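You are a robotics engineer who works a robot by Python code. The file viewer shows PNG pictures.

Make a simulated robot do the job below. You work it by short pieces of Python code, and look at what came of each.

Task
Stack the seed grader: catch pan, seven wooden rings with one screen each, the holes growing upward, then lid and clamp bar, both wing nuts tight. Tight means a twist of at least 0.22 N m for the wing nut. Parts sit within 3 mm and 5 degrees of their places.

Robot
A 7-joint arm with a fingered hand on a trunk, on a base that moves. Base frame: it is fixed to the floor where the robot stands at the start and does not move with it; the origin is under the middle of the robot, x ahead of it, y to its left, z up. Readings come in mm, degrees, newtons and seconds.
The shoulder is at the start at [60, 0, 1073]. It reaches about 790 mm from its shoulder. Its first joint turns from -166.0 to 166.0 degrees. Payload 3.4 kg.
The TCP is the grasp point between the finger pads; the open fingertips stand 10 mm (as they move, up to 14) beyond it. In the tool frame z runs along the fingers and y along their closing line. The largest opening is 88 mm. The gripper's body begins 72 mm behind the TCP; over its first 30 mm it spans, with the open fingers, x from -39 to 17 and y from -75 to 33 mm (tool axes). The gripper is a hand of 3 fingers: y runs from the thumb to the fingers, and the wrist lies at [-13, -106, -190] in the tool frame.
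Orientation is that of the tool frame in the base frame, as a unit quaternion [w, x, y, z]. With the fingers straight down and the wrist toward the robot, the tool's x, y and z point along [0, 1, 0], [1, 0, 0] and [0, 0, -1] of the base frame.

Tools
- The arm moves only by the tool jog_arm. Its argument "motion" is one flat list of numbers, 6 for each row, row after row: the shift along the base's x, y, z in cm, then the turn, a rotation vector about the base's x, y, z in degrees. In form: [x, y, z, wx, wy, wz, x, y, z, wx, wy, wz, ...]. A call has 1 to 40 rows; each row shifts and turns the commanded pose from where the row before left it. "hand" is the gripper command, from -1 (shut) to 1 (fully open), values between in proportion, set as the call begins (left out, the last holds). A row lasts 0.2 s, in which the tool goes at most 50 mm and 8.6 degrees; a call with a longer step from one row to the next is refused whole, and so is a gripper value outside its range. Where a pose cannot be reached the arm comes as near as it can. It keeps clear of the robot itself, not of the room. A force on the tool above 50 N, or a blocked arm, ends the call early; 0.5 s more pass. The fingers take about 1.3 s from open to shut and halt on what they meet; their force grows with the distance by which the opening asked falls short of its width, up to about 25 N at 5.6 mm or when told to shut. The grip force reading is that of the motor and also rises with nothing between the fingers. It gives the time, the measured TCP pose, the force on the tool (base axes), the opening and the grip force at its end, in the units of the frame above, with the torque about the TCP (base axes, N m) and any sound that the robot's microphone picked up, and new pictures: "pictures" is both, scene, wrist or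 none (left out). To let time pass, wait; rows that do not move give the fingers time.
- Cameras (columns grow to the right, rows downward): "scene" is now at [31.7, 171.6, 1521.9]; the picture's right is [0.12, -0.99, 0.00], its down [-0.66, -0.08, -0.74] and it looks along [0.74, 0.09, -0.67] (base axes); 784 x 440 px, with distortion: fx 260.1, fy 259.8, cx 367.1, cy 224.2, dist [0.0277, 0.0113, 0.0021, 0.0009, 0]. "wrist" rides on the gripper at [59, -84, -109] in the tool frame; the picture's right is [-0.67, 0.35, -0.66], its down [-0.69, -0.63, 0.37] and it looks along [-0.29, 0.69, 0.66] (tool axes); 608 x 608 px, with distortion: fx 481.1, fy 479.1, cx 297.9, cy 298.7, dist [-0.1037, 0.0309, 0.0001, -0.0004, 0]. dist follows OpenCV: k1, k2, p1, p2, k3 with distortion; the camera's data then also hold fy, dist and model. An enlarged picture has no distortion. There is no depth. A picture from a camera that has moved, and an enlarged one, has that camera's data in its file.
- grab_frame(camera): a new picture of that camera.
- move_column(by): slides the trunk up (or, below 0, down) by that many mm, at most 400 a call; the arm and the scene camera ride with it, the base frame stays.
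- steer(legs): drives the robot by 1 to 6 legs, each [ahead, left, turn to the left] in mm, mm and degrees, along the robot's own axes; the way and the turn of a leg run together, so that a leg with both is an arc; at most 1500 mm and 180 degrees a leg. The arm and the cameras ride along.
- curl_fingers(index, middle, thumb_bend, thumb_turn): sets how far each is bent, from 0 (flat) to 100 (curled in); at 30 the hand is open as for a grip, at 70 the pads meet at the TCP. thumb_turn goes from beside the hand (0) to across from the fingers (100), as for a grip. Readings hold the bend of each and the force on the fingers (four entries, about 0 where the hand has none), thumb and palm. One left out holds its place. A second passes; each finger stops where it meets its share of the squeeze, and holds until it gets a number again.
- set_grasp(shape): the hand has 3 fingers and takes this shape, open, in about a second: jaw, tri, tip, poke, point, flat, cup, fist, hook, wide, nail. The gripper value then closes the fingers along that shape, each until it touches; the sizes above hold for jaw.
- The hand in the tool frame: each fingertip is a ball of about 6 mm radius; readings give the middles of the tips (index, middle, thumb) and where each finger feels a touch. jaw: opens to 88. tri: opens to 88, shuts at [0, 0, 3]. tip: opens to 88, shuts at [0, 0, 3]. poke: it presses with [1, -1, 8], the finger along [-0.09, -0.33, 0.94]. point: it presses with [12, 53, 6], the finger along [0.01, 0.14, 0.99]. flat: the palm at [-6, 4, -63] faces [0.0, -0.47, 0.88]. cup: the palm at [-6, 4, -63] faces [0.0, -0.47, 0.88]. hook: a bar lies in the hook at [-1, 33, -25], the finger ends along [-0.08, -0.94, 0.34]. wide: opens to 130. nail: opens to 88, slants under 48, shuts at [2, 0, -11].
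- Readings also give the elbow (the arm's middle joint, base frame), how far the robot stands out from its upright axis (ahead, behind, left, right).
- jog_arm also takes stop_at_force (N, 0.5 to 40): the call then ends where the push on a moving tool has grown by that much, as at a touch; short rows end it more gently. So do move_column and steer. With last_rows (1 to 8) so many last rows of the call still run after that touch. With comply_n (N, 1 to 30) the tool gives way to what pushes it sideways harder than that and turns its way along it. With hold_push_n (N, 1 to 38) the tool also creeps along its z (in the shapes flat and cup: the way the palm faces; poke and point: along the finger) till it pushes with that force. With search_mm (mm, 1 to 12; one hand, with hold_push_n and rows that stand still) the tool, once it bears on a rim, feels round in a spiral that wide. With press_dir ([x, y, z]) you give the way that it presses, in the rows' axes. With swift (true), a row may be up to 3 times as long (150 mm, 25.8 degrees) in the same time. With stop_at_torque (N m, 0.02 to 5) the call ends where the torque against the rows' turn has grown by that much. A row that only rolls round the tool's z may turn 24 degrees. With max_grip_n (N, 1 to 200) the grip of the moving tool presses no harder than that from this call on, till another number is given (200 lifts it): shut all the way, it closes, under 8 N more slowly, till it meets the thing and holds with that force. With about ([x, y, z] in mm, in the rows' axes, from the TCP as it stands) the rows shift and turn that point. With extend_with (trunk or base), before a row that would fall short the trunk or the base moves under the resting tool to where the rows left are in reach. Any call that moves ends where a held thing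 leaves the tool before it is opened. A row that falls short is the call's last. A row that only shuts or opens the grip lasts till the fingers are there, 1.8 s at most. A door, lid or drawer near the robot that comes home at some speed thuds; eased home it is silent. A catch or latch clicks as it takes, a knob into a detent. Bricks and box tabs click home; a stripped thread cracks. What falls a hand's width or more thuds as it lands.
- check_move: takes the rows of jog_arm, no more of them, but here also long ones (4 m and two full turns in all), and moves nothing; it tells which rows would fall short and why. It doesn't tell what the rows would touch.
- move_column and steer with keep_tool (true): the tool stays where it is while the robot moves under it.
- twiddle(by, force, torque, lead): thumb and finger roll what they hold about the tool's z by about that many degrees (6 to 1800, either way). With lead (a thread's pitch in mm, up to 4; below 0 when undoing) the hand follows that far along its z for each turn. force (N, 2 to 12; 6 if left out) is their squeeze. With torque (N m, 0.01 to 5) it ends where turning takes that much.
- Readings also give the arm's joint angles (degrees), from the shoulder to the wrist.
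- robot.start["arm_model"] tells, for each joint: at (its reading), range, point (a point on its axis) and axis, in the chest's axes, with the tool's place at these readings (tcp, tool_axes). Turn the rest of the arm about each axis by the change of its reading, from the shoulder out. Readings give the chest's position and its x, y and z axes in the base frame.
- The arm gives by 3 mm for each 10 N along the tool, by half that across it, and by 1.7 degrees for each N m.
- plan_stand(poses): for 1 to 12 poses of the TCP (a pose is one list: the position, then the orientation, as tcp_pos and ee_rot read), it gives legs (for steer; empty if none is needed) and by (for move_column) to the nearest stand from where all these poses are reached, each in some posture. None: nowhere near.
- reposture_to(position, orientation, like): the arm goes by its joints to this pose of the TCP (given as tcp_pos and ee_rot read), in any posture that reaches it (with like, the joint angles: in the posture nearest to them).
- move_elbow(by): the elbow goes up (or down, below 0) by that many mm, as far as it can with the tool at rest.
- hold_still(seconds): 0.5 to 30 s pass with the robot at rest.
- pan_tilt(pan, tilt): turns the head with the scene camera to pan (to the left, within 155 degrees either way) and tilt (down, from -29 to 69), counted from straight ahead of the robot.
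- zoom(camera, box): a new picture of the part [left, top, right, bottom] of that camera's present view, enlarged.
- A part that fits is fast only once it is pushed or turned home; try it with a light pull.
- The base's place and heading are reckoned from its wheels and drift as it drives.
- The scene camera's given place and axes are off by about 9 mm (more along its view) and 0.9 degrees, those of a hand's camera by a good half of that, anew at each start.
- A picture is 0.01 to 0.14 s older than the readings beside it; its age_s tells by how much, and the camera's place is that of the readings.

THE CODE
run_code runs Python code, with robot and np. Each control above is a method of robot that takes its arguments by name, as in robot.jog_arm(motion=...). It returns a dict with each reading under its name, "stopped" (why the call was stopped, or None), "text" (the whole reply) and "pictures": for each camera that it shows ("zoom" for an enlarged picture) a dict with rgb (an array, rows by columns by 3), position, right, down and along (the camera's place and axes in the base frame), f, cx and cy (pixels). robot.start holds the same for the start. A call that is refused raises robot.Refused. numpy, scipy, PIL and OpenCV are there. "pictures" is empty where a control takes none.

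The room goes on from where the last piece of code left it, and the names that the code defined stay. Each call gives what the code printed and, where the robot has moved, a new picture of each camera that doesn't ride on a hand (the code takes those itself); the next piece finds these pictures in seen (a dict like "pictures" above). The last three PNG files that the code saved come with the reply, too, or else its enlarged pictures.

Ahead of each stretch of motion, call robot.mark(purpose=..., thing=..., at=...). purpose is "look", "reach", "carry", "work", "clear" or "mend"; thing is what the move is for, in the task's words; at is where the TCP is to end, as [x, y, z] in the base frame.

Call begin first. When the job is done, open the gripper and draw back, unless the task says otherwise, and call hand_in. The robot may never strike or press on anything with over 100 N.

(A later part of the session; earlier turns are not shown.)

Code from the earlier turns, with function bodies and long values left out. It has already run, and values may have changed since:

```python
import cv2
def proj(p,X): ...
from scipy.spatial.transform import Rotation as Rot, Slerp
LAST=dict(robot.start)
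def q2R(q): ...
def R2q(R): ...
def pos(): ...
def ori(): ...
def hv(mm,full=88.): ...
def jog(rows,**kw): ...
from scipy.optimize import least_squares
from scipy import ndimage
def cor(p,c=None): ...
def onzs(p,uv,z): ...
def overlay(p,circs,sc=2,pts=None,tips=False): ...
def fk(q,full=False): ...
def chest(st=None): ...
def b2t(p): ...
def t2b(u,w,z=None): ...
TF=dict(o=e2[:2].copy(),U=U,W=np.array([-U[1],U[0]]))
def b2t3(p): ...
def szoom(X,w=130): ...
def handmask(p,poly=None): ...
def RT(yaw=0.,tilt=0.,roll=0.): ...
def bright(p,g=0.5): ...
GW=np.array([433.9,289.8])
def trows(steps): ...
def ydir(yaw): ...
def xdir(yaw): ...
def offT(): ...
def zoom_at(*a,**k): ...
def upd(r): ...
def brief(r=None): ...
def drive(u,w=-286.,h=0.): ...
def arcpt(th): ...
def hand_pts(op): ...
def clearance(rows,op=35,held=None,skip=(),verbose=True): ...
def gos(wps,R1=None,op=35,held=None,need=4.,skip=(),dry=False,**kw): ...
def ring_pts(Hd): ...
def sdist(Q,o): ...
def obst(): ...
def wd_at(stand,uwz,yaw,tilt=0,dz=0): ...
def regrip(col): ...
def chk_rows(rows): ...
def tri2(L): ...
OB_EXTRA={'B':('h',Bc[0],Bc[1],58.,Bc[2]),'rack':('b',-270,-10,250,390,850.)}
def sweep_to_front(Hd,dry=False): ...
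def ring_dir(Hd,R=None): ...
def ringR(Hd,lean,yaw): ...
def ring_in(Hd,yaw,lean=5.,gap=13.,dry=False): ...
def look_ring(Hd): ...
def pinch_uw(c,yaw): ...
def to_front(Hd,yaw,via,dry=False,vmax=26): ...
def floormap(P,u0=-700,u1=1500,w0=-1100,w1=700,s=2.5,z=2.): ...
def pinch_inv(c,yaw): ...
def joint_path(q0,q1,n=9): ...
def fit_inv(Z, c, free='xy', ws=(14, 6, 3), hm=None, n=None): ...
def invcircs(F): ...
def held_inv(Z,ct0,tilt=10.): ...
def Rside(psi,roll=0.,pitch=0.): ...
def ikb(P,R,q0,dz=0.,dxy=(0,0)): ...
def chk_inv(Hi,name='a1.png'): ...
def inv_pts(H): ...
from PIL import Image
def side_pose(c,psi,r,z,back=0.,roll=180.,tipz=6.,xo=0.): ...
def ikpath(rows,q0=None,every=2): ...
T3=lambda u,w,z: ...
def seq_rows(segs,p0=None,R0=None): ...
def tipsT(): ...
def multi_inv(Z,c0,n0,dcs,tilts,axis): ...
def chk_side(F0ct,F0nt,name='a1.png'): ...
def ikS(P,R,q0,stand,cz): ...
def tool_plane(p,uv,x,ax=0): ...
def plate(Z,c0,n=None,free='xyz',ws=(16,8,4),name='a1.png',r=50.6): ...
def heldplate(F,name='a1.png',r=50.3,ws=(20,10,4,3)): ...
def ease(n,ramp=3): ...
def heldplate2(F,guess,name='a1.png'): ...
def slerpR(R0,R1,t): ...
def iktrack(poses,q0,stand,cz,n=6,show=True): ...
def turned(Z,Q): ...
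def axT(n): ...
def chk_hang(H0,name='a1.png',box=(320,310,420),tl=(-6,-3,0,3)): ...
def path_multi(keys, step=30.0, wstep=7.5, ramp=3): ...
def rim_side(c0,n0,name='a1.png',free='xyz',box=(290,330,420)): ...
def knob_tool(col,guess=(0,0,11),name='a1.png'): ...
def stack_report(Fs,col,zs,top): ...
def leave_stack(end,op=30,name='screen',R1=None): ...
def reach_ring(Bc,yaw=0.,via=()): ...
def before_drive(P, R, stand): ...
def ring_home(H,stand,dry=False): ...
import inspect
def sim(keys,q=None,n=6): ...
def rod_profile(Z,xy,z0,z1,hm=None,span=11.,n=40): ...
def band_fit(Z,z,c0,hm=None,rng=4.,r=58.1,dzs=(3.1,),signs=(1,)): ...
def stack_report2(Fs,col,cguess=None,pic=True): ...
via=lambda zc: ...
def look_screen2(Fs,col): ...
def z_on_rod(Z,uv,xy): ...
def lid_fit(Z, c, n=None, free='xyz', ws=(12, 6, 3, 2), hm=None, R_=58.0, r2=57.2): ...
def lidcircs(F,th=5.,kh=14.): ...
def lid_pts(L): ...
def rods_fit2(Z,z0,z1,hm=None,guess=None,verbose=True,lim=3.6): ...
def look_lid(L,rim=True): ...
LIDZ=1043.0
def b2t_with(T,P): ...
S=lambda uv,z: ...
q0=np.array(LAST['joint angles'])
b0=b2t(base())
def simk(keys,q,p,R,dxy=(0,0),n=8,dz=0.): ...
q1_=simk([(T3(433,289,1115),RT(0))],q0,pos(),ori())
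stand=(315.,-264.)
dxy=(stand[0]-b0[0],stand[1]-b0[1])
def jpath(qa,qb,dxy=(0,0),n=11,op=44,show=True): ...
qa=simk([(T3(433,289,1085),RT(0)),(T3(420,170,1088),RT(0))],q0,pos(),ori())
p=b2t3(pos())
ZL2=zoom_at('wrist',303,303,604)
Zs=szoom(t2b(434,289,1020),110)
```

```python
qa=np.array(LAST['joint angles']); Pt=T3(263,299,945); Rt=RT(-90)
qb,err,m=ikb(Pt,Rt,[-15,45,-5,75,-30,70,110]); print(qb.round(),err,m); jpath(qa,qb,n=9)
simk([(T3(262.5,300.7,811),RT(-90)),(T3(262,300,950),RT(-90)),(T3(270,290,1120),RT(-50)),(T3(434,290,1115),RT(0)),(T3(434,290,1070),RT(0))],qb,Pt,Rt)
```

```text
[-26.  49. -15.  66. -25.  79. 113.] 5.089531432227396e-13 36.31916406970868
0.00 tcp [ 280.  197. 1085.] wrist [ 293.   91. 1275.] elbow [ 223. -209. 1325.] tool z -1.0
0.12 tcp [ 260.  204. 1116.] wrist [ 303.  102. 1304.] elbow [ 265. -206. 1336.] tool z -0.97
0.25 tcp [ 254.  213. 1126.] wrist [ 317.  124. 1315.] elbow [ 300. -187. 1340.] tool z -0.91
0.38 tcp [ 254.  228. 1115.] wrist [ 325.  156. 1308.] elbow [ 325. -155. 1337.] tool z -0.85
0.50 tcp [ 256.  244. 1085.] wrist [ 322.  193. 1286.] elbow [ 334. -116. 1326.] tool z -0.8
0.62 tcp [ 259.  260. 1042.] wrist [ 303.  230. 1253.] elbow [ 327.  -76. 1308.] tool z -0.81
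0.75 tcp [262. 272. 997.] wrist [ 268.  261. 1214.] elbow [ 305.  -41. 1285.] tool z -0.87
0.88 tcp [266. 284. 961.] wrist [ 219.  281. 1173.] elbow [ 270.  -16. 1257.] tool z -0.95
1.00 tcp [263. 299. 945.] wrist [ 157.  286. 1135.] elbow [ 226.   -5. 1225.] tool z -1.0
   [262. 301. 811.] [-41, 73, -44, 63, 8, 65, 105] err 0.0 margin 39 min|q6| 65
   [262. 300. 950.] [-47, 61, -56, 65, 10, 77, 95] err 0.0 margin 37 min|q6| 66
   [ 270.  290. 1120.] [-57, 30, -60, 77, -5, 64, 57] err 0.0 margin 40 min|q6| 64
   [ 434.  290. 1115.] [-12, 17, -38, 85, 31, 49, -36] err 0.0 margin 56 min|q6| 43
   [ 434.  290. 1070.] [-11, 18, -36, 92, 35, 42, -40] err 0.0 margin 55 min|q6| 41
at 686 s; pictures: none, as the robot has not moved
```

```python
r=upd(robot.reposture_to(position=[float(x) for x in Pt],orientation=[float(x) for x in R2q(Rt)],like=[float(x) for x in qb])); brief()
Z=zoom_at('wrist',303,303,604)
BARC=np.array([262.5,299.7]); 
def bar_outline(c,yaw,z,th=10.):
    a=np.array([-np.sin(np.radians(yaw)),np.cos(np.radians(yaw))]); b=np.array([a[1],-a[0]]); P=[]
    for zz in (z,z-th):
        cs=[c+sa*90*a+sb*14*b for sa,sb in ((1,1),(1,-1),(-1,-1),(-1,1),(1,1))]
        for i in range(4): P+=[T3(*(cs[i]*(1-t)+cs[i+1]*t),zz) for t in np.linspace(0,1,30)]
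    return np.array(P)
overlay(Z,[(T3(262.5,373.7,810.3),5.),(T3(262.5,225.7,810.3),5.)],pts=proj(cor(Z),bar_outline(BARC,0,810.3)),tips=True).save('a1.png')
```

```text
t 689.1 tcp [263.4 299.2 944.1] cmd-true [-0.4 -0.1  0.9] F [-0.4  0.2  0.2] open 46.0 grip 0.0 [0.0, 0.0, 0.1] q [-25, 48, -13, 66, -26, 79, 114]
at 689 s; pictures: scene, a1.png
```

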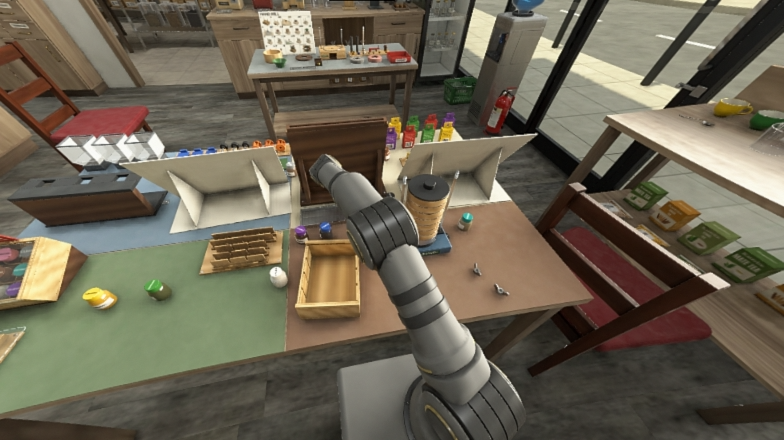

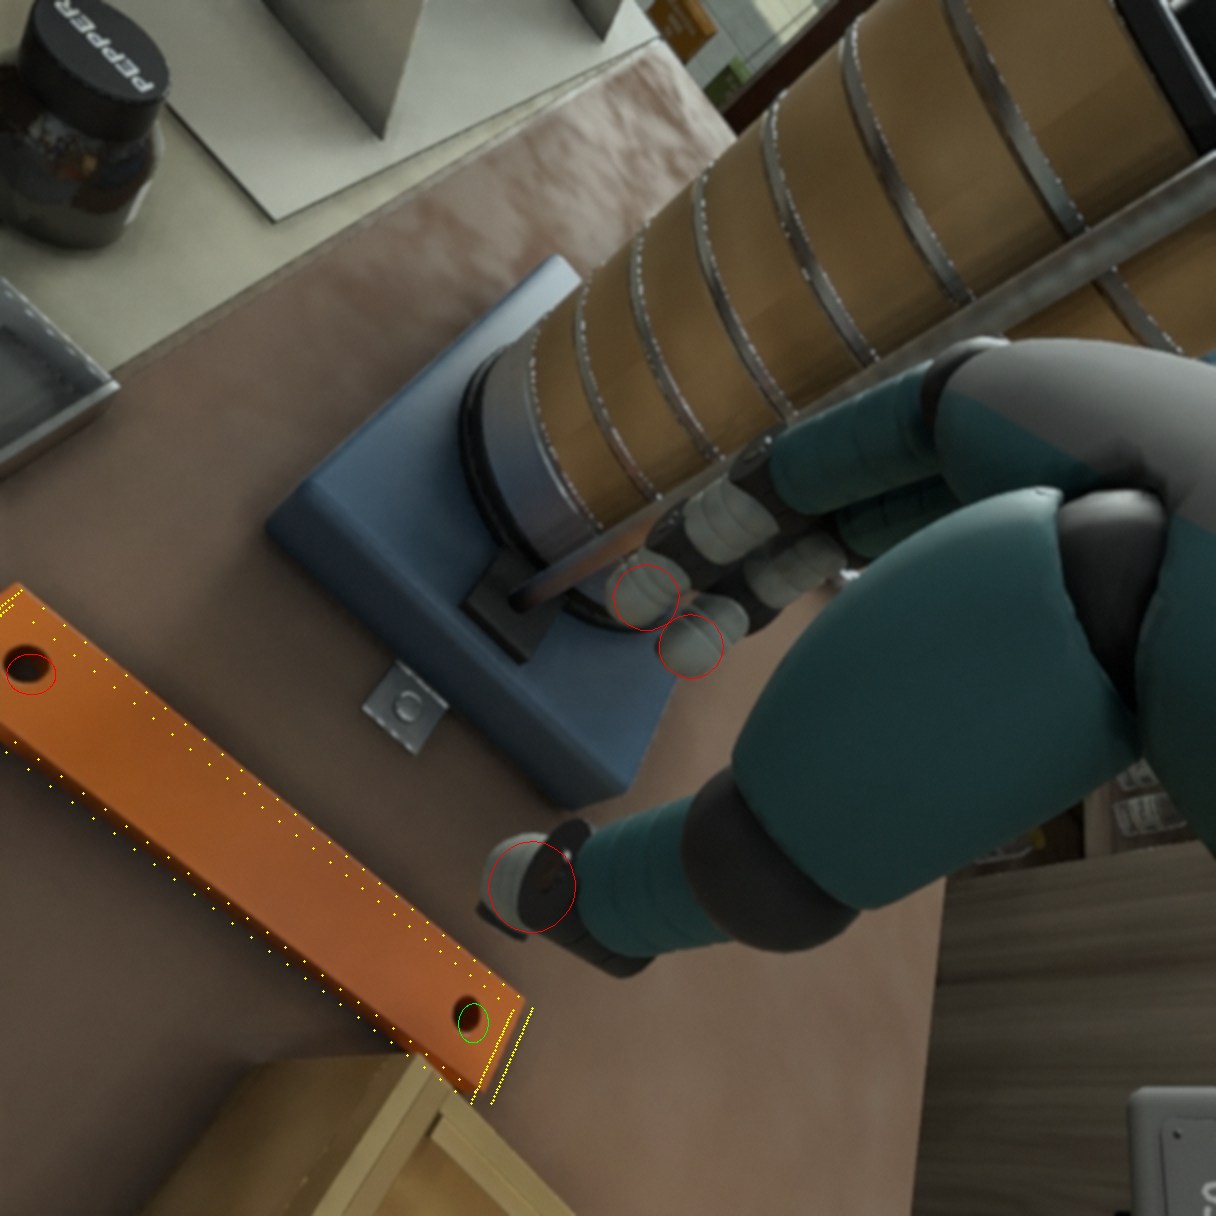

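```python
def seg_edges(Z,P,Tn,w,thr=2.,hm=None,sig=1.0):
    # P: model points (world), Tn: their tangents; returns found pixel, normal, index
    pc=cor(Z); im=np.asarray(Z['rgb']).astype(np.float32); H,W=im.shape[:2]
    uv=proj(pc,P); t=proj(pc,P+0.2*Tn)-uv; t/=np.linalg.norm(t,axis=1)[:,None]+1e-9; nn=np.c_[t[:,1],-t[:,0]]; s=np.arange(-w-3,w+3.01,0.25); out=[]
    for i,(u,m,tt) in enumerate(zip(uv,nn,t)):
        if not(w+4<u[0]<W-w-5 and w+4<u[1]<H-w-5) or (hm is not None and hm[int(u[1]),int(u[0])]): continue
        prof=0
        for k in (-1,0,1):
            q=u+np.outer(s,m)+k*tt; prof=prof+np.stack([ndimage.map_coordinates(im[...,ch],[q[:,1],q[:,0]],order=1) for ch in range(3)],1)/3
        g=np.linalg.norm(ndimage.gaussian_filter1d(prof,sig*4,axis=0,order=1)*4,axis=1); g[np.abs(s)>w]=0; j=int(g.argmax())
        if g[j]>thr and abs(s[j])<w-0.3: out.append((*(u+s[j]*m),*m,i))
    return np.array(out).reshape(-1,5)
def bar_model(th=10.,lower=True):
    # bar frame: x along, y across (as the tool's), z down from the top face
    P=[];T=[]
    for y in (-14,14):
        for x in np.linspace(-87,87,45): P.append((x,y,0)); T.append((1,0,0))
    for x in (-90,90):
        for y in np.linspace(-11,11,8): P.append((x,y,0)); T.append((0,1,0))
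    for x in (-74,74):
        for a in np.linspace(0,2*np.pi,24,endpoint=False): P.append((x+5*np.cos(a),5*np.sin(a),0)); T.append((-np.sin(a),np.cos(a),0))
    if lower:
        for x in np.linspace(-87,87,30): P.append((x,-14,th)); T.append((1,0,0))
    return np.array(P,float),np.array(T,float)
def bar_fit(Z,c,R,ws=(8,4,2),hm=None,free=(0,1,2,3,4,5),th=10.,lower=False,holes=True,verbose=True):
    pc=cor(Z); x=np.r_[0,0,0,0,0,0,th].astype(float); free=list(free)
    def world(x):
        P,T=bar_model(x[6],lower); Rr=R@Rot.from_rotvec(x[3:6],degrees=True).as_matrix(); return c+x[:3]+P@Rr.T,T@Rr.T,Rr
    for w in ws:
        P,T,_=world(x); E=seg_edges(Z,P,T,w,hm=hm)
        if not holes: E=E[(E[:,4]<106)|(E[:,4]>=154)]
        ii=E[:,4].astype(int)
        def f(y):
            v=x.copy(); v[free]=y; return ((proj(pc,world(v)[0][ii])-E[:,:2])*E[:,2:4]).sum(1)
        s=least_squares(f,x[free],loss='cauchy',f_scale=0.7); x[free]=s.x
    P,T,Rr=world(x); st=Z['st']; Rt=q2R(st['ee_rot']); Pt=np.array(st['tcp_pos']); cc=c+x[:3]; a=Rr[:,0]; n=-Rr[:,2]
    B=dict(c=cc,R=Rr,tool=Rt.T@(cc-Pt),Rt=Rt.T@Rr,pts=E[:,:2],model=proj(pc,P),med=np.median(np.abs(s.fun)),inl=np.mean(np.abs(s.fun)<1),th=x[6])
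    if verbose: print('bar: tool',B['tool'],'turn in tool',Rot.from_matrix(B['Rt']).as_rotvec(degrees=True),'| table',b2t3(cc),'along %.2f'%np.degrees(np.arctan2(a[:2]@TF['W'],a[:2]@TF['U'])),'lean u,w',np.degrees([n[:2]@TF['U'],n[:2]@TF['W']]),'th %.1f med %.2f px inl %.2f N %d'%(x[6],B['med'],B['inl'],len(E)))
    return B
B=bar_fit(Z,T3(264,302,810.3),RT(-90),ws=(6,3,2),hm=handmask(Z),free=(0,1,2,5))
overlay(Z,[],pts=B['model'],tips=True).save('a1.png')
print('box corner',b2t3(onzs(cor(Z),np.array([[419,1052.]])/2,879)[0]))
```

```text
bar: tool [  3.46   1.   134.93] turn in tool [-0.18 -0.03  0.07] | table [263.94 302.68 809.18] along 89.94 lean u,w [0. 0.] th 10.0 med 0.13 px inl 0.98 N 132
box corner [226.51 271.77 879.  ]
at 689 s; pictures: a1.png
```

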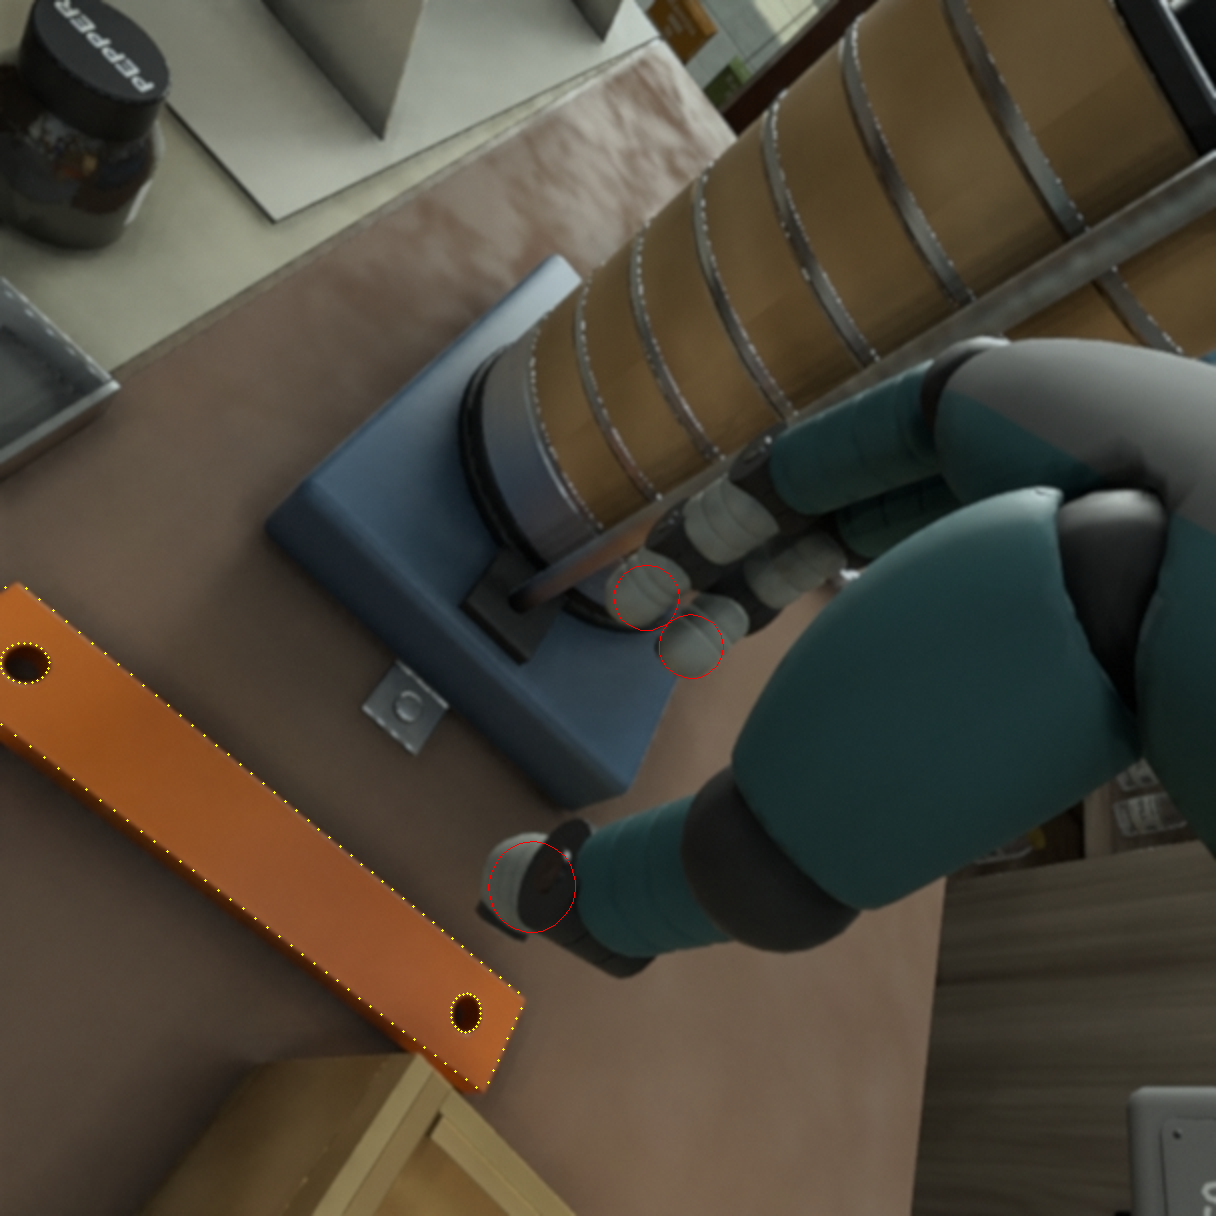

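```python
yaw=-90.; c=b2t3(B['c']); pu=c[:2]+1.0*xdir(yaw)-0.0*ydir(yaw)
OB_EXTRA['box']=('b',50,226.5,55,271.8,879.)
gos([T3(*pu,890),T3(*pu,823)],RT(yaw),op=46,vmax=26,acc=6,blend=25,need=4); brief()
Z=zoom_at('wrist',303,303,604); B=bar_fit(Z,B['c'],B['R'],ws=(12,6,3,2),hm=handmask(Z),free=(0,1,2,5)); B=bar_fit(Z,B['c'],B['R'],ws=(6,3,2),hm=handmask(Z),free=(0,1,2,3,4,5,6),lower=True,th=9.5)
overlay(bright(Z,.8),[],pts=B['model'],tips=True).save('a1.png')
Zs=szoom(T3(235,290,870),90); Image.fromarray(Zs['rgb']).save('a2.png')
```

```text
clearance (9 rows): table 11.0 (row 8, pt 16), box 15.2 (row 8, pt 24)
t 691.4 tcp [263.  301.8 822.3] cmd-true [1.  1.9 0.7] F [-0.8  0.8 -0.1] open 46.0 grip 0.1 [0.0, 0.0, 0.0] q [-25, 64, -13, 63, -25, 68, 120] 
bar: tool [-0.67  0.8  12.46] turn in tool [ 0.08  0.13 -0.  ] | table [263.78 301.13 809.8 ] along 89.97 lean u,w [0. 0.] th 10.0 med 0.26 px inl 0.92 N 119
bar: tool [-0.58  0.75 12.44] turn in tool [ 0.64 -0.07  0.18] | table [263.73 301.21 809.81] along 89.79 lean u,w [0.56 0.2 ] th 9.6 med 0.23 px inl 0.96 N 141
at 691 s; pictures: scene, a1.png, a2.png
```

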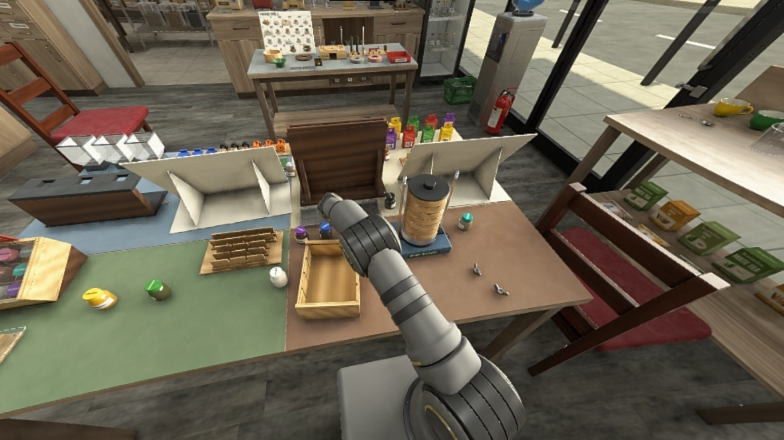

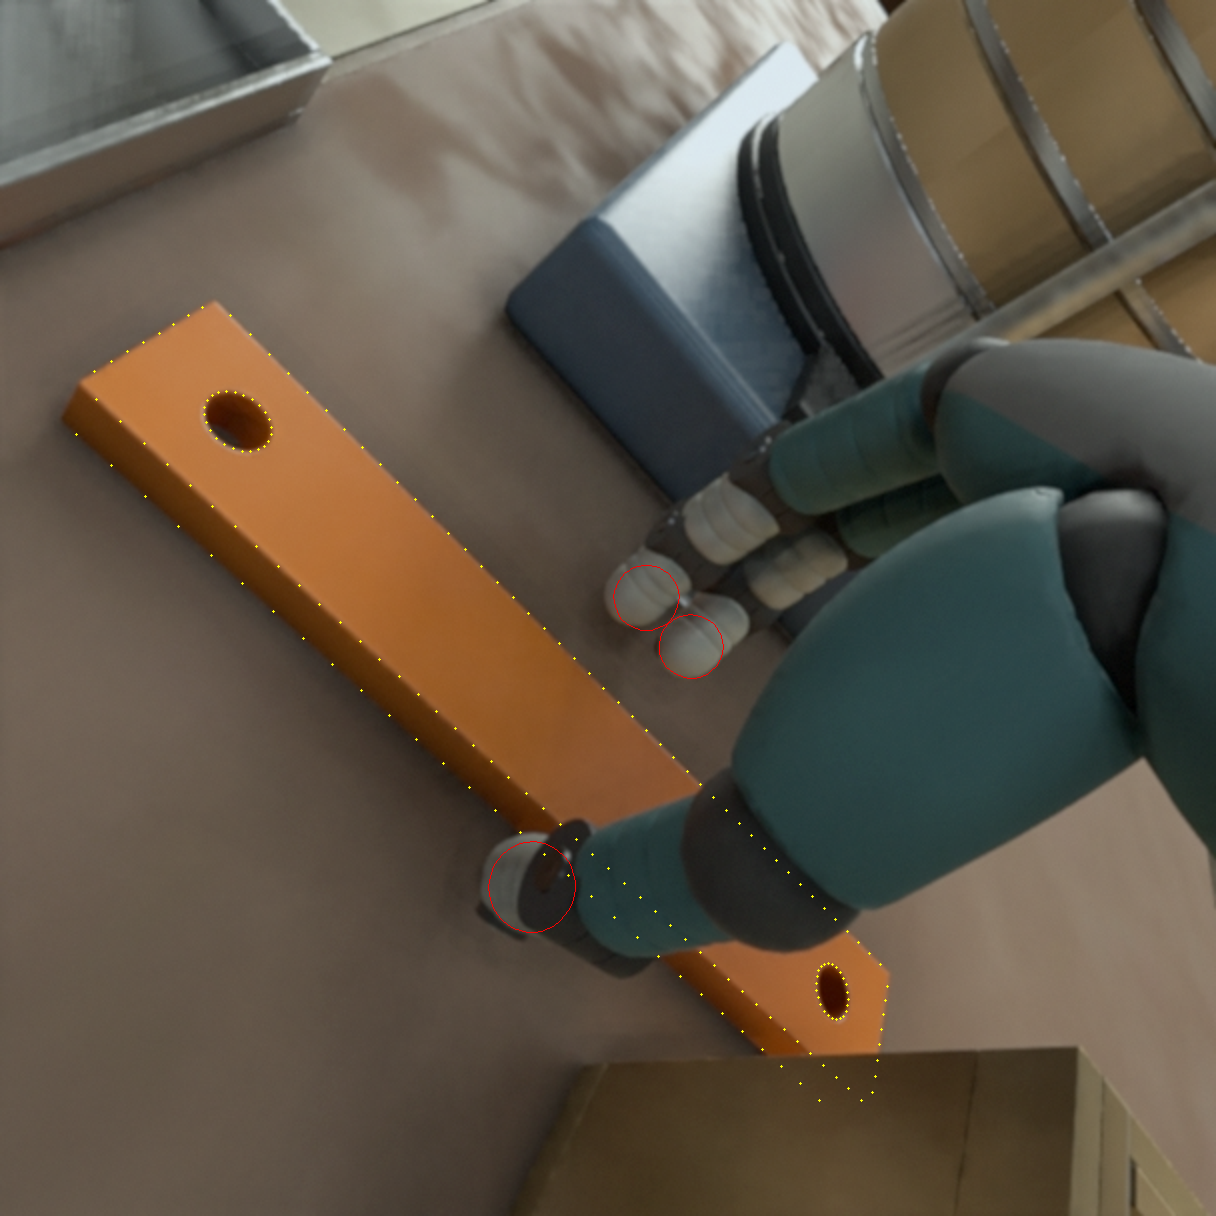

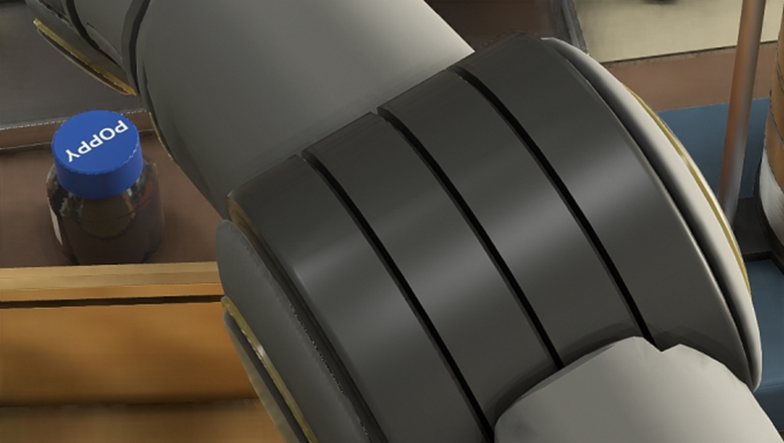

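```python
k=B['tool']; o=offT(); e=(k[0]+1.0)*xdir(yaw)+(k[1]+0.2)*ydir(yaw)-0.5*o[:2]; print(e)
jog(trows([(e[0]*.6,e[1]*.6,-3),(e[0]*.4,e[1]*.4,-3),(0,0,-2.5)]+[(0,0,-1.3)]*6),stop_at_force=2.5); brief(); print(LAST['fingertips'])
Z=zoom_at('wrist',303,303,604); B=bar_fit(Z,B['c'],B['R'],ws=(12,6,3,2),hm=handmask(Z),free=(0,1,2,5))
overlay(bright(Z,.8),[],pts=B['model'],tips=True).save('a1.png')
```

```text
[ 0.47 -0.53]
t 693.7 tcp [264.  303.2 810.6] cmd-true [ 0.4 -0.1 -0.8] F [0.  0.4 0.8] open 46.6 grip 0.0 [0.4, 0.1, 1.0] q [-25, 65, -13, 62, -25, 67, 121] | stopped
   >> touch: [[7.3, 31.0, 9.6], -, [3.0, -34.1, 9.9]] / stopped in row 9
[[4.7, 29.3, 2.9], [-8.6, 29.6, 3.4], [0.4, -30.3, 2.6]]
bar: tool [-0.9  -0.5   0.34] turn in tool [ 0.81 -0.1   0.22] | table [263.51 302.33 810.23] along 89.80 lean u,w [0.56 0.2 ] th 10.0 med 0.25 px inl 0.94 N 114
at 694 s; pictures: scene, a1.png
```

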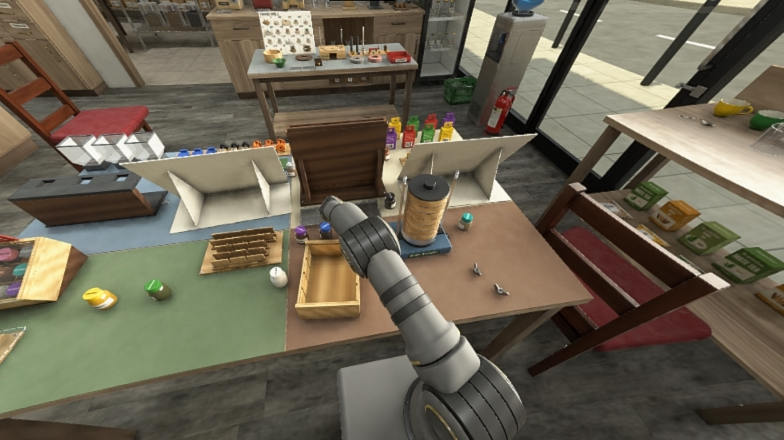

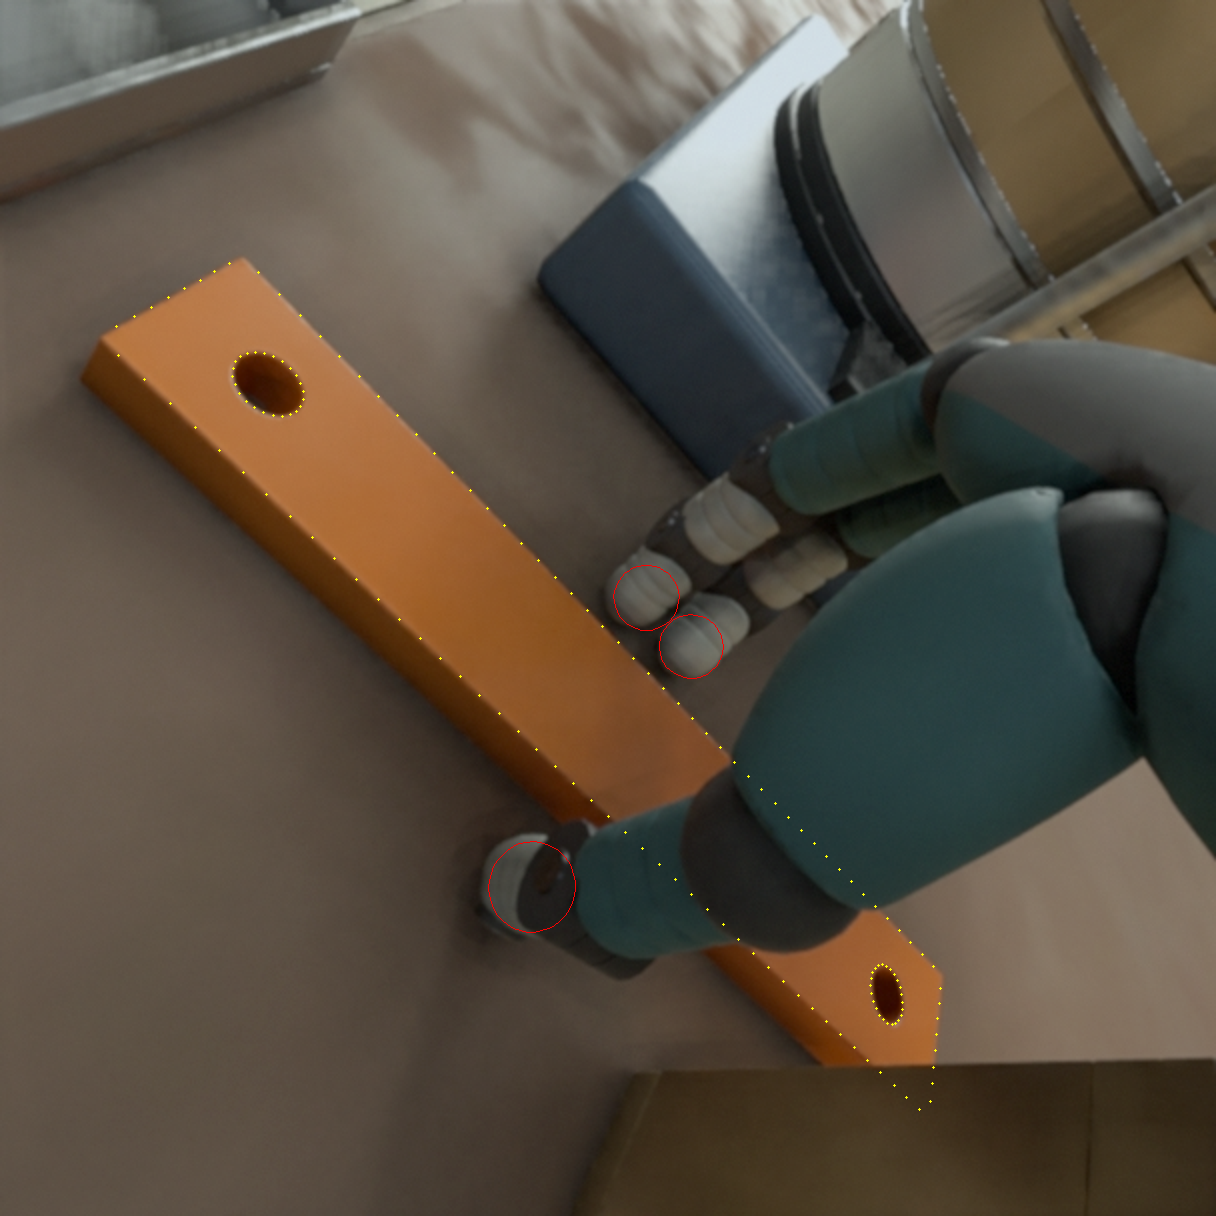

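```python
jog(trows([(0,0,0.25),(0,0,0.25),(0,0,0),(0,0,0)]),hand=-1,max_grip_n=14); brief(); print(LAST['fingertips'])
def held_bar(B,ws=(8,4,2),name='a1.png',lower=True):
    Z=zoom_at('wrist',303,303,604); hm=handmask(Z,BARPOLY) if 'BARPOLY' in globals() else handmask(Z)
    B=bar_fit(Z,pos()+ori()@B['tool'],ori()@B['Rt'],ws=ws,hm=hm,lower=lower,th=9.7); B['Z']=Z
    if name: overlay(bright(Z,.8),[],pts=B['model'],tips=True).save(name)
    return B
B=held_bar(B)
robot.mark(purpose='carry',thing='clamp bar',at=[float(x) for x in T3(434,290,1067)])
if LAST['grip_width']>15 and B['tool'][2]<1.6:
    jog(trows([(0,0,2.5),(0,0,4.5),(0,0,5),(0,0,3)])); brief(); print(LAST['fingertips']); B=held_bar(B,ws=(12,6,3,2))
```

```text
t 695.2 tcp [262.7 304.2 810.6] cmd-true [ 1.7 -1.  -0.3] F [-0.1 -0.4  0.2] open 24.3 grip 13.1 [4.7, 1.9, 6.5] q [-25, 66, -13, 62, -25, 68, 120] 
   >> mean force: [0.36, 0.1, -0.07] / touch: [[4.9, 13.0, 3.5], [-8.5, 12.9, 3.6], [-0.3, -15.1, 2.3]]
[[5.0, 16.9, 3.6], [-9.3, 16.5, 3.1], [-0.4, -19.8, 2.2]]
bar: tool [-2.06 -0.74  1.33] turn in tool [ 0.45 -0.17  0.13] | table [261.97 302.09 809.24] along 89.86 lean u,w [0.34 0.35] th 9.7 med 0.22 px inl 0.96 N 136
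t 696.7 tcp [264.1 303.4 825.2] cmd-true [ 0.3 -0.3  0. ] F [-0.   0.4 -0.9] open 22.8 grip 13.7 [9.1, 4.4, 13.3] q [-25, 63, -14, 63, -25, 68, 120] 
   >> touch: [[4.5, 12.6, 3.1], [-8.7, 13.1, 3.2], [0.8, -15.5, 2.2]]
[[3.3, 15.5, 2.9], [-9.3, 16.5, 3.1], [-0.4, -19.8, 2.2]]
bar: tool [-2.46 -0.84  0.72] turn in tool [ 1.35 -0.19 -0.2 ] | table [263.27 300.96 824.51] along 90.27 lean u,w [1.19 0.29] th 9.7 med 0.24 px inl 0.94 N 136
at 697 s; pictures: scene, a1.png
```

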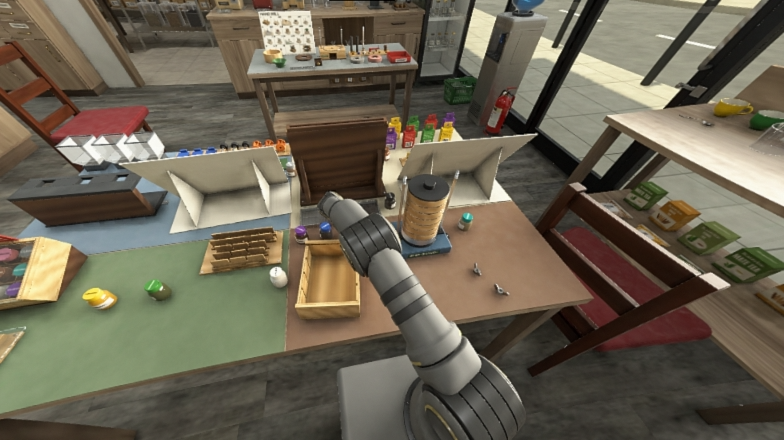

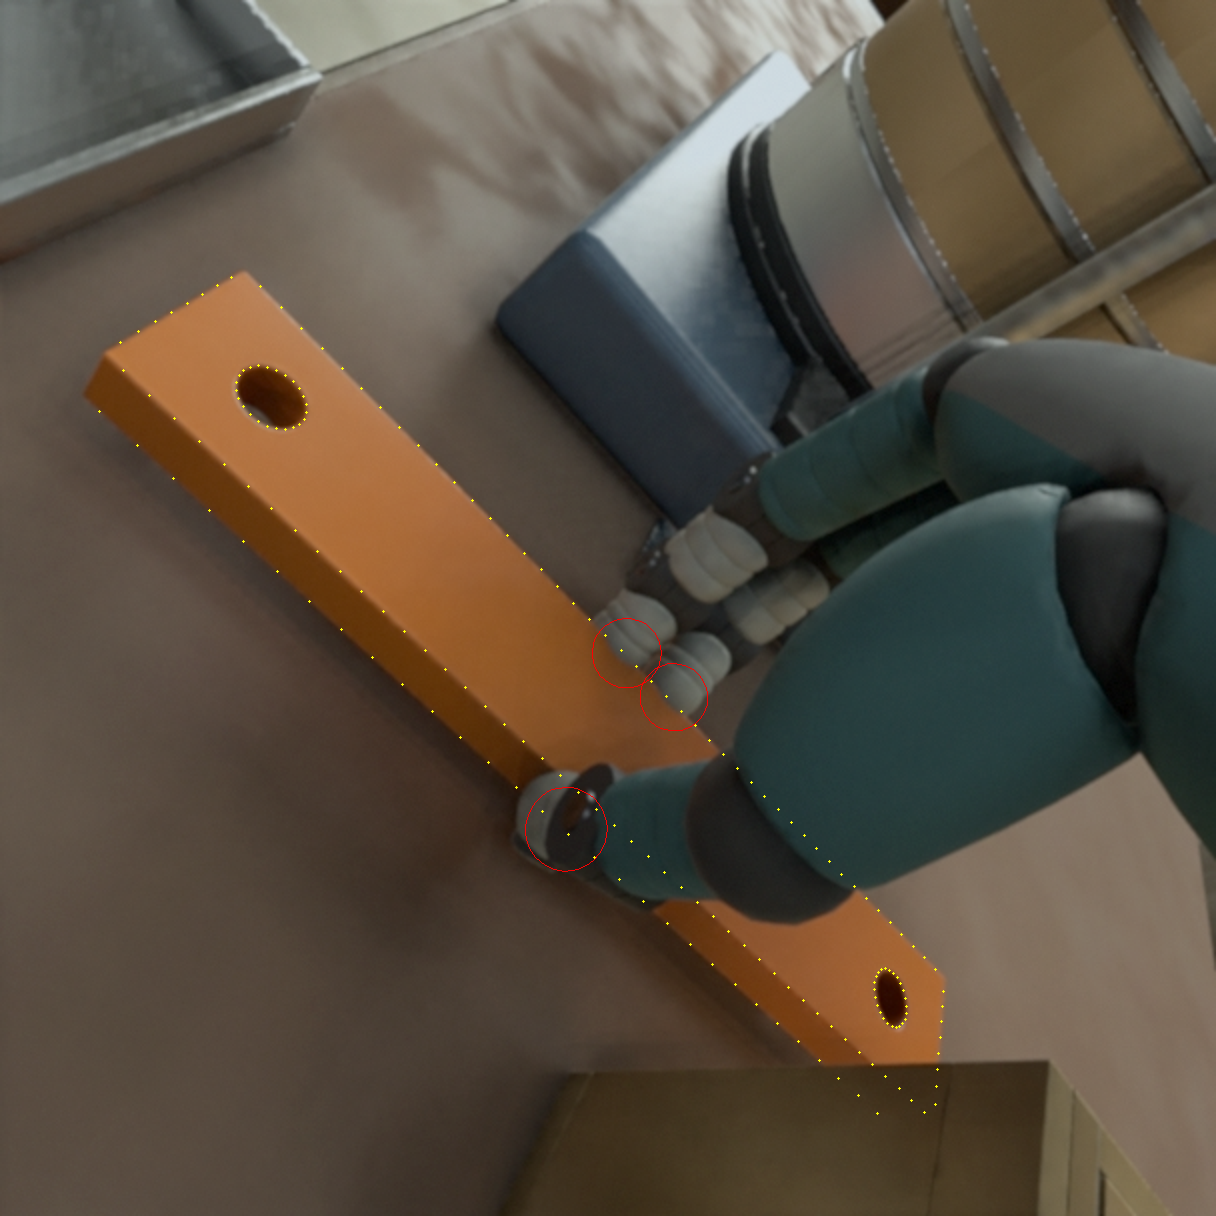

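```python
Bq=bar_fit(B['Z'],B['c'],B['R'],ws=(6,3,2),hm=handmask(B['Z']),free=(0,1,2,3,4,5,6),lower=True,th=9.)
def bar_pts(B):
    P=np.array([(x,y,z) for x in np.linspace(-87,87,25) for y in (-11,11) for z in (3,7)],float); Q=B['tool']+P@B['Rt'].T
    return Q
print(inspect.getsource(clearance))
def bar_pose(B,u,w,ztop,along=0.):
    R1=RT(along)@B['Rt'].T; return T3(u,w,ztop)-R1@B['tool'],R1
Pp,R1=bar_pose(B,GW[0],GW[1],1088.3+10+8); p=b2t3(pos())
wps=[T3(p[0],p[1],930),T3(250,295,1070),T3(300,290,1126),Pp+[0,0,14]-8*np.r_[TF['U'],0],Pp]
kw=dict(op=24,held=bar_pts(B),need=4,vmax=28,acc=5,blend=[40,50,45,12],rot_span=(0.22,0.85))
rows=gos(wps,R1,dry=True,**kw); ikpath(rows,every=3)
```

```text
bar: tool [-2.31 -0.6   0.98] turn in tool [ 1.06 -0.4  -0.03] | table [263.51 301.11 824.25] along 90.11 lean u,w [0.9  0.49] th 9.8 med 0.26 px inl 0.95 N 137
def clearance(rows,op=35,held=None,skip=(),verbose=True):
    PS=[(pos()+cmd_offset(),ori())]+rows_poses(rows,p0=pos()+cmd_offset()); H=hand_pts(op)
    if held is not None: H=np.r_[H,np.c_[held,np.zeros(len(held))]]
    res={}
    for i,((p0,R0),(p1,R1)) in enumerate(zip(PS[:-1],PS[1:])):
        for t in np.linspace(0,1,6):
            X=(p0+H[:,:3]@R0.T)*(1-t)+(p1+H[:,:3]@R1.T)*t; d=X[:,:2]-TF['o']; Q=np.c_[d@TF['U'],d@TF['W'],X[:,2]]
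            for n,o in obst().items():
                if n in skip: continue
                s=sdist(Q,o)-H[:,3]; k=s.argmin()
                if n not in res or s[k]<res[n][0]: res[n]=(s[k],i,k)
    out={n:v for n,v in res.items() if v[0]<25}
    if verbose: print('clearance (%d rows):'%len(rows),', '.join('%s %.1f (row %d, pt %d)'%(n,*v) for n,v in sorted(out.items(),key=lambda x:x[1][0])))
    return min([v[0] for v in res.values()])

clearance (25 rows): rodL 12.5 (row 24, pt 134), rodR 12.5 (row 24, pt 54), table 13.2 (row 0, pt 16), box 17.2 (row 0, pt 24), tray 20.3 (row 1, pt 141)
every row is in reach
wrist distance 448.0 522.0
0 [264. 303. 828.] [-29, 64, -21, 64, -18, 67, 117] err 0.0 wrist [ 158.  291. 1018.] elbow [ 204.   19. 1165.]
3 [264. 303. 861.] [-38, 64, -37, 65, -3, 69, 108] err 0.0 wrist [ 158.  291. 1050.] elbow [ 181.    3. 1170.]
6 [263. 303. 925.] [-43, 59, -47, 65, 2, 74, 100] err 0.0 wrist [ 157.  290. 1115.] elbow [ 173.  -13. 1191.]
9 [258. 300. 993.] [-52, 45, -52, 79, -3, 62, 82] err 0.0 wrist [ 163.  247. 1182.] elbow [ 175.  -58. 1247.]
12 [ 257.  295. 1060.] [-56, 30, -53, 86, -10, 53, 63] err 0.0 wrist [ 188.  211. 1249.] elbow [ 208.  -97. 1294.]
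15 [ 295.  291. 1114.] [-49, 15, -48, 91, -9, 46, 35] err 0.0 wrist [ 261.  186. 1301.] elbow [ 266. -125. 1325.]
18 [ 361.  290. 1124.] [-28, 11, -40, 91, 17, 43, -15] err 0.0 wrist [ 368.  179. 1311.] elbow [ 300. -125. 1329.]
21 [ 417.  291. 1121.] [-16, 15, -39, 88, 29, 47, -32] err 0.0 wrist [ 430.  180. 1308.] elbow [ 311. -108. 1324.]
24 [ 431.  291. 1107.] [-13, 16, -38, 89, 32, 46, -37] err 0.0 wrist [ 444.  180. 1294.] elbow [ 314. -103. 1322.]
at 697 s; pictures: scene
```

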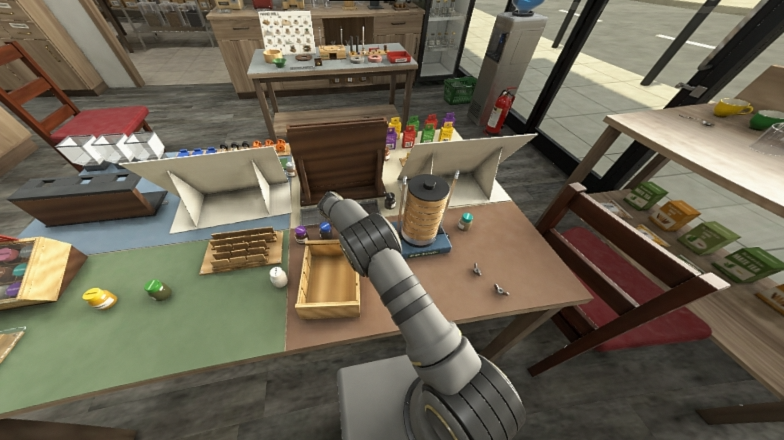

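```python
Pp=Pp+[0,0,5]
wps=[T3(p[0],p[1],930),T3(250,295,1070),T3(300,290,1128),Pp+[0,0,11]-8*np.r_[TF['U'],0],Pp]
gos(wps,R1,**kw); brief(); print(LAST['fingertips'])
B=held_bar(B,ws=(16,8,4,2))
```

```text
clearance (25 rows): table 13.2 (row 0, pt 16), rodL 16.9 (row 24, pt 134), rodR 16.9 (row 24, pt 54), box 17.2 (row 0, pt 24), tray 20.3 (row 1, pt 141)
t 702.2 tcp [ 430.6  289.4 1112.5] cmd-true [ 1.   1.2 -0.4] F [ 0.2  0.2 -1.3] open 22.0 grip 14.0 [8.7, 4.7, 13.3] q [13, 13, -8, 88, 20, 44, -29] 
   >> touch: [[6.0, 13.3, 2.2], [-8.5, 12.2, 3.0], [0.4, -15.0, 2.3]]
[[6.4, 15.9, 3.5], [-9.3, 16.5, 3.1], [-0.4, -19.8, 2.2]]
bar: tool [-2.   -0.87  1.23] turn in tool [ 0.58  0.65 -1.6 ] | table [ 432.58  288.56 1111.23] along -178.84 lean u,w [ 1.11 -1.09] th 9.7 med 0.23 px inl 0.96 N 145
at 702 s; pictures: scene, a1.png
```

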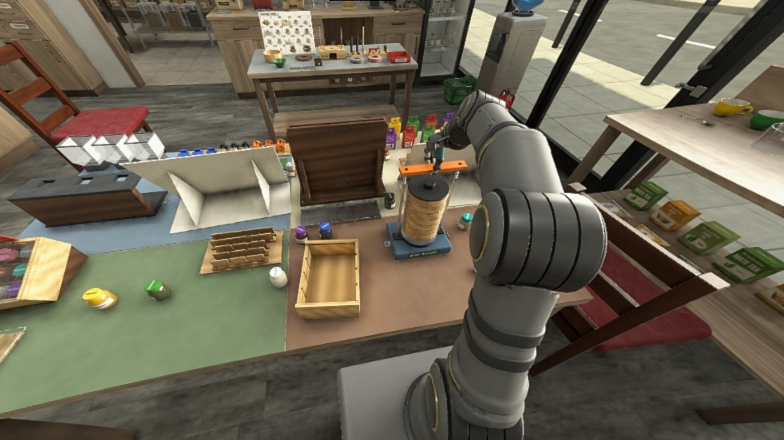

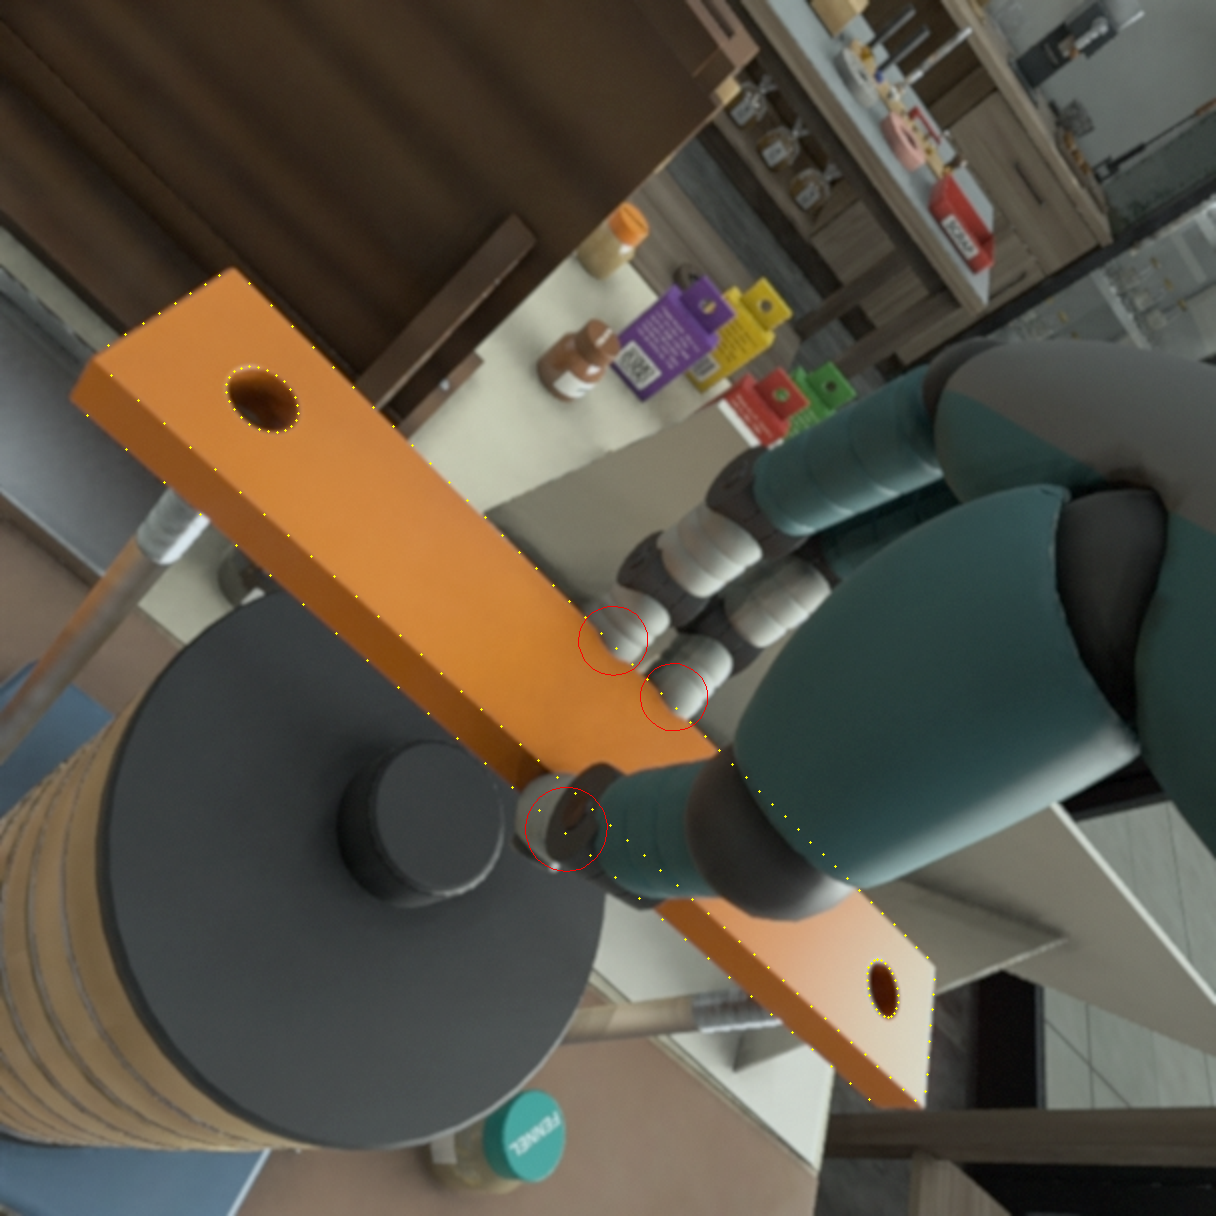

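```python
def barmask(Z,B):
    P=np.array([(x,y,z) for x in (-92,92) for y in (-15.5,15.5) for z in (-1,11)],float); uv=proj(cor(Z),B['c']+P@B['R'].T)
    m=np.zeros(Z['rgb'].shape[:2],np.uint8); cv2.fillConvexPoly(m,cv2.convexHull(np.round(uv).astype(np.int32)),1); return (m>0)|handmask(Z)
def bar_vs_rods(B,scene=True):
    Z=B['Z']; hm=barmask(Z,B)
    ax,pts=rods_fit2(Z,(1025,1046),(1073,1075),hm)
    Lq=lid_fit(Z,t2b(*ax,LIDZ),hm=hm,ws=(6,3,2))
    for s in (1,-1):
        h=B['c']+B['R']@[74*s,0,10]; print('hole','L' if s>0 else 'R',b2t3(h),'off its rod',(b2t(h)-ax-[-74*s,0]).round(2))
    overlay(bright(Z,.8),lidcircs(Lq)[:1]+[(Lq['c']+[0,0,14],15.)],pts=np.r_[pts,B['model']]).save('a1.png')
    if scene:
        Zs=szoom(T3(439,289,1095),75); Image.fromarray(Zs['rgb']).resize((1568,886),Image.BICUBIC).save('a2.png')
        return ax,Lq,Zs
    return ax,Lq,None
ax,Lq,Zs=bar_vs_rods(B)
```

```text
rod -1 offset 0.67 width 7.85 dir [-0.99 -0.15]
 rod 1 offset 0.70 width 7.90 dir [-0.56  0.83]
axis by rods [433.17 290.15]
lid: tool [-2.59 -1.52 70.54] table [ 432.61  289.92 1041.92] lean u,w [0. 0.] med 0.10 inl 1.00 N 37/41
hole L [ 358.42  287.25 1102.64] off its rod [-0.75 -2.9 ]
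hole R [ 506.36  290.25 1099.82] off its rod [-0.81  0.1 ]
at 702 s; pictures: a1.png, a2.png
```

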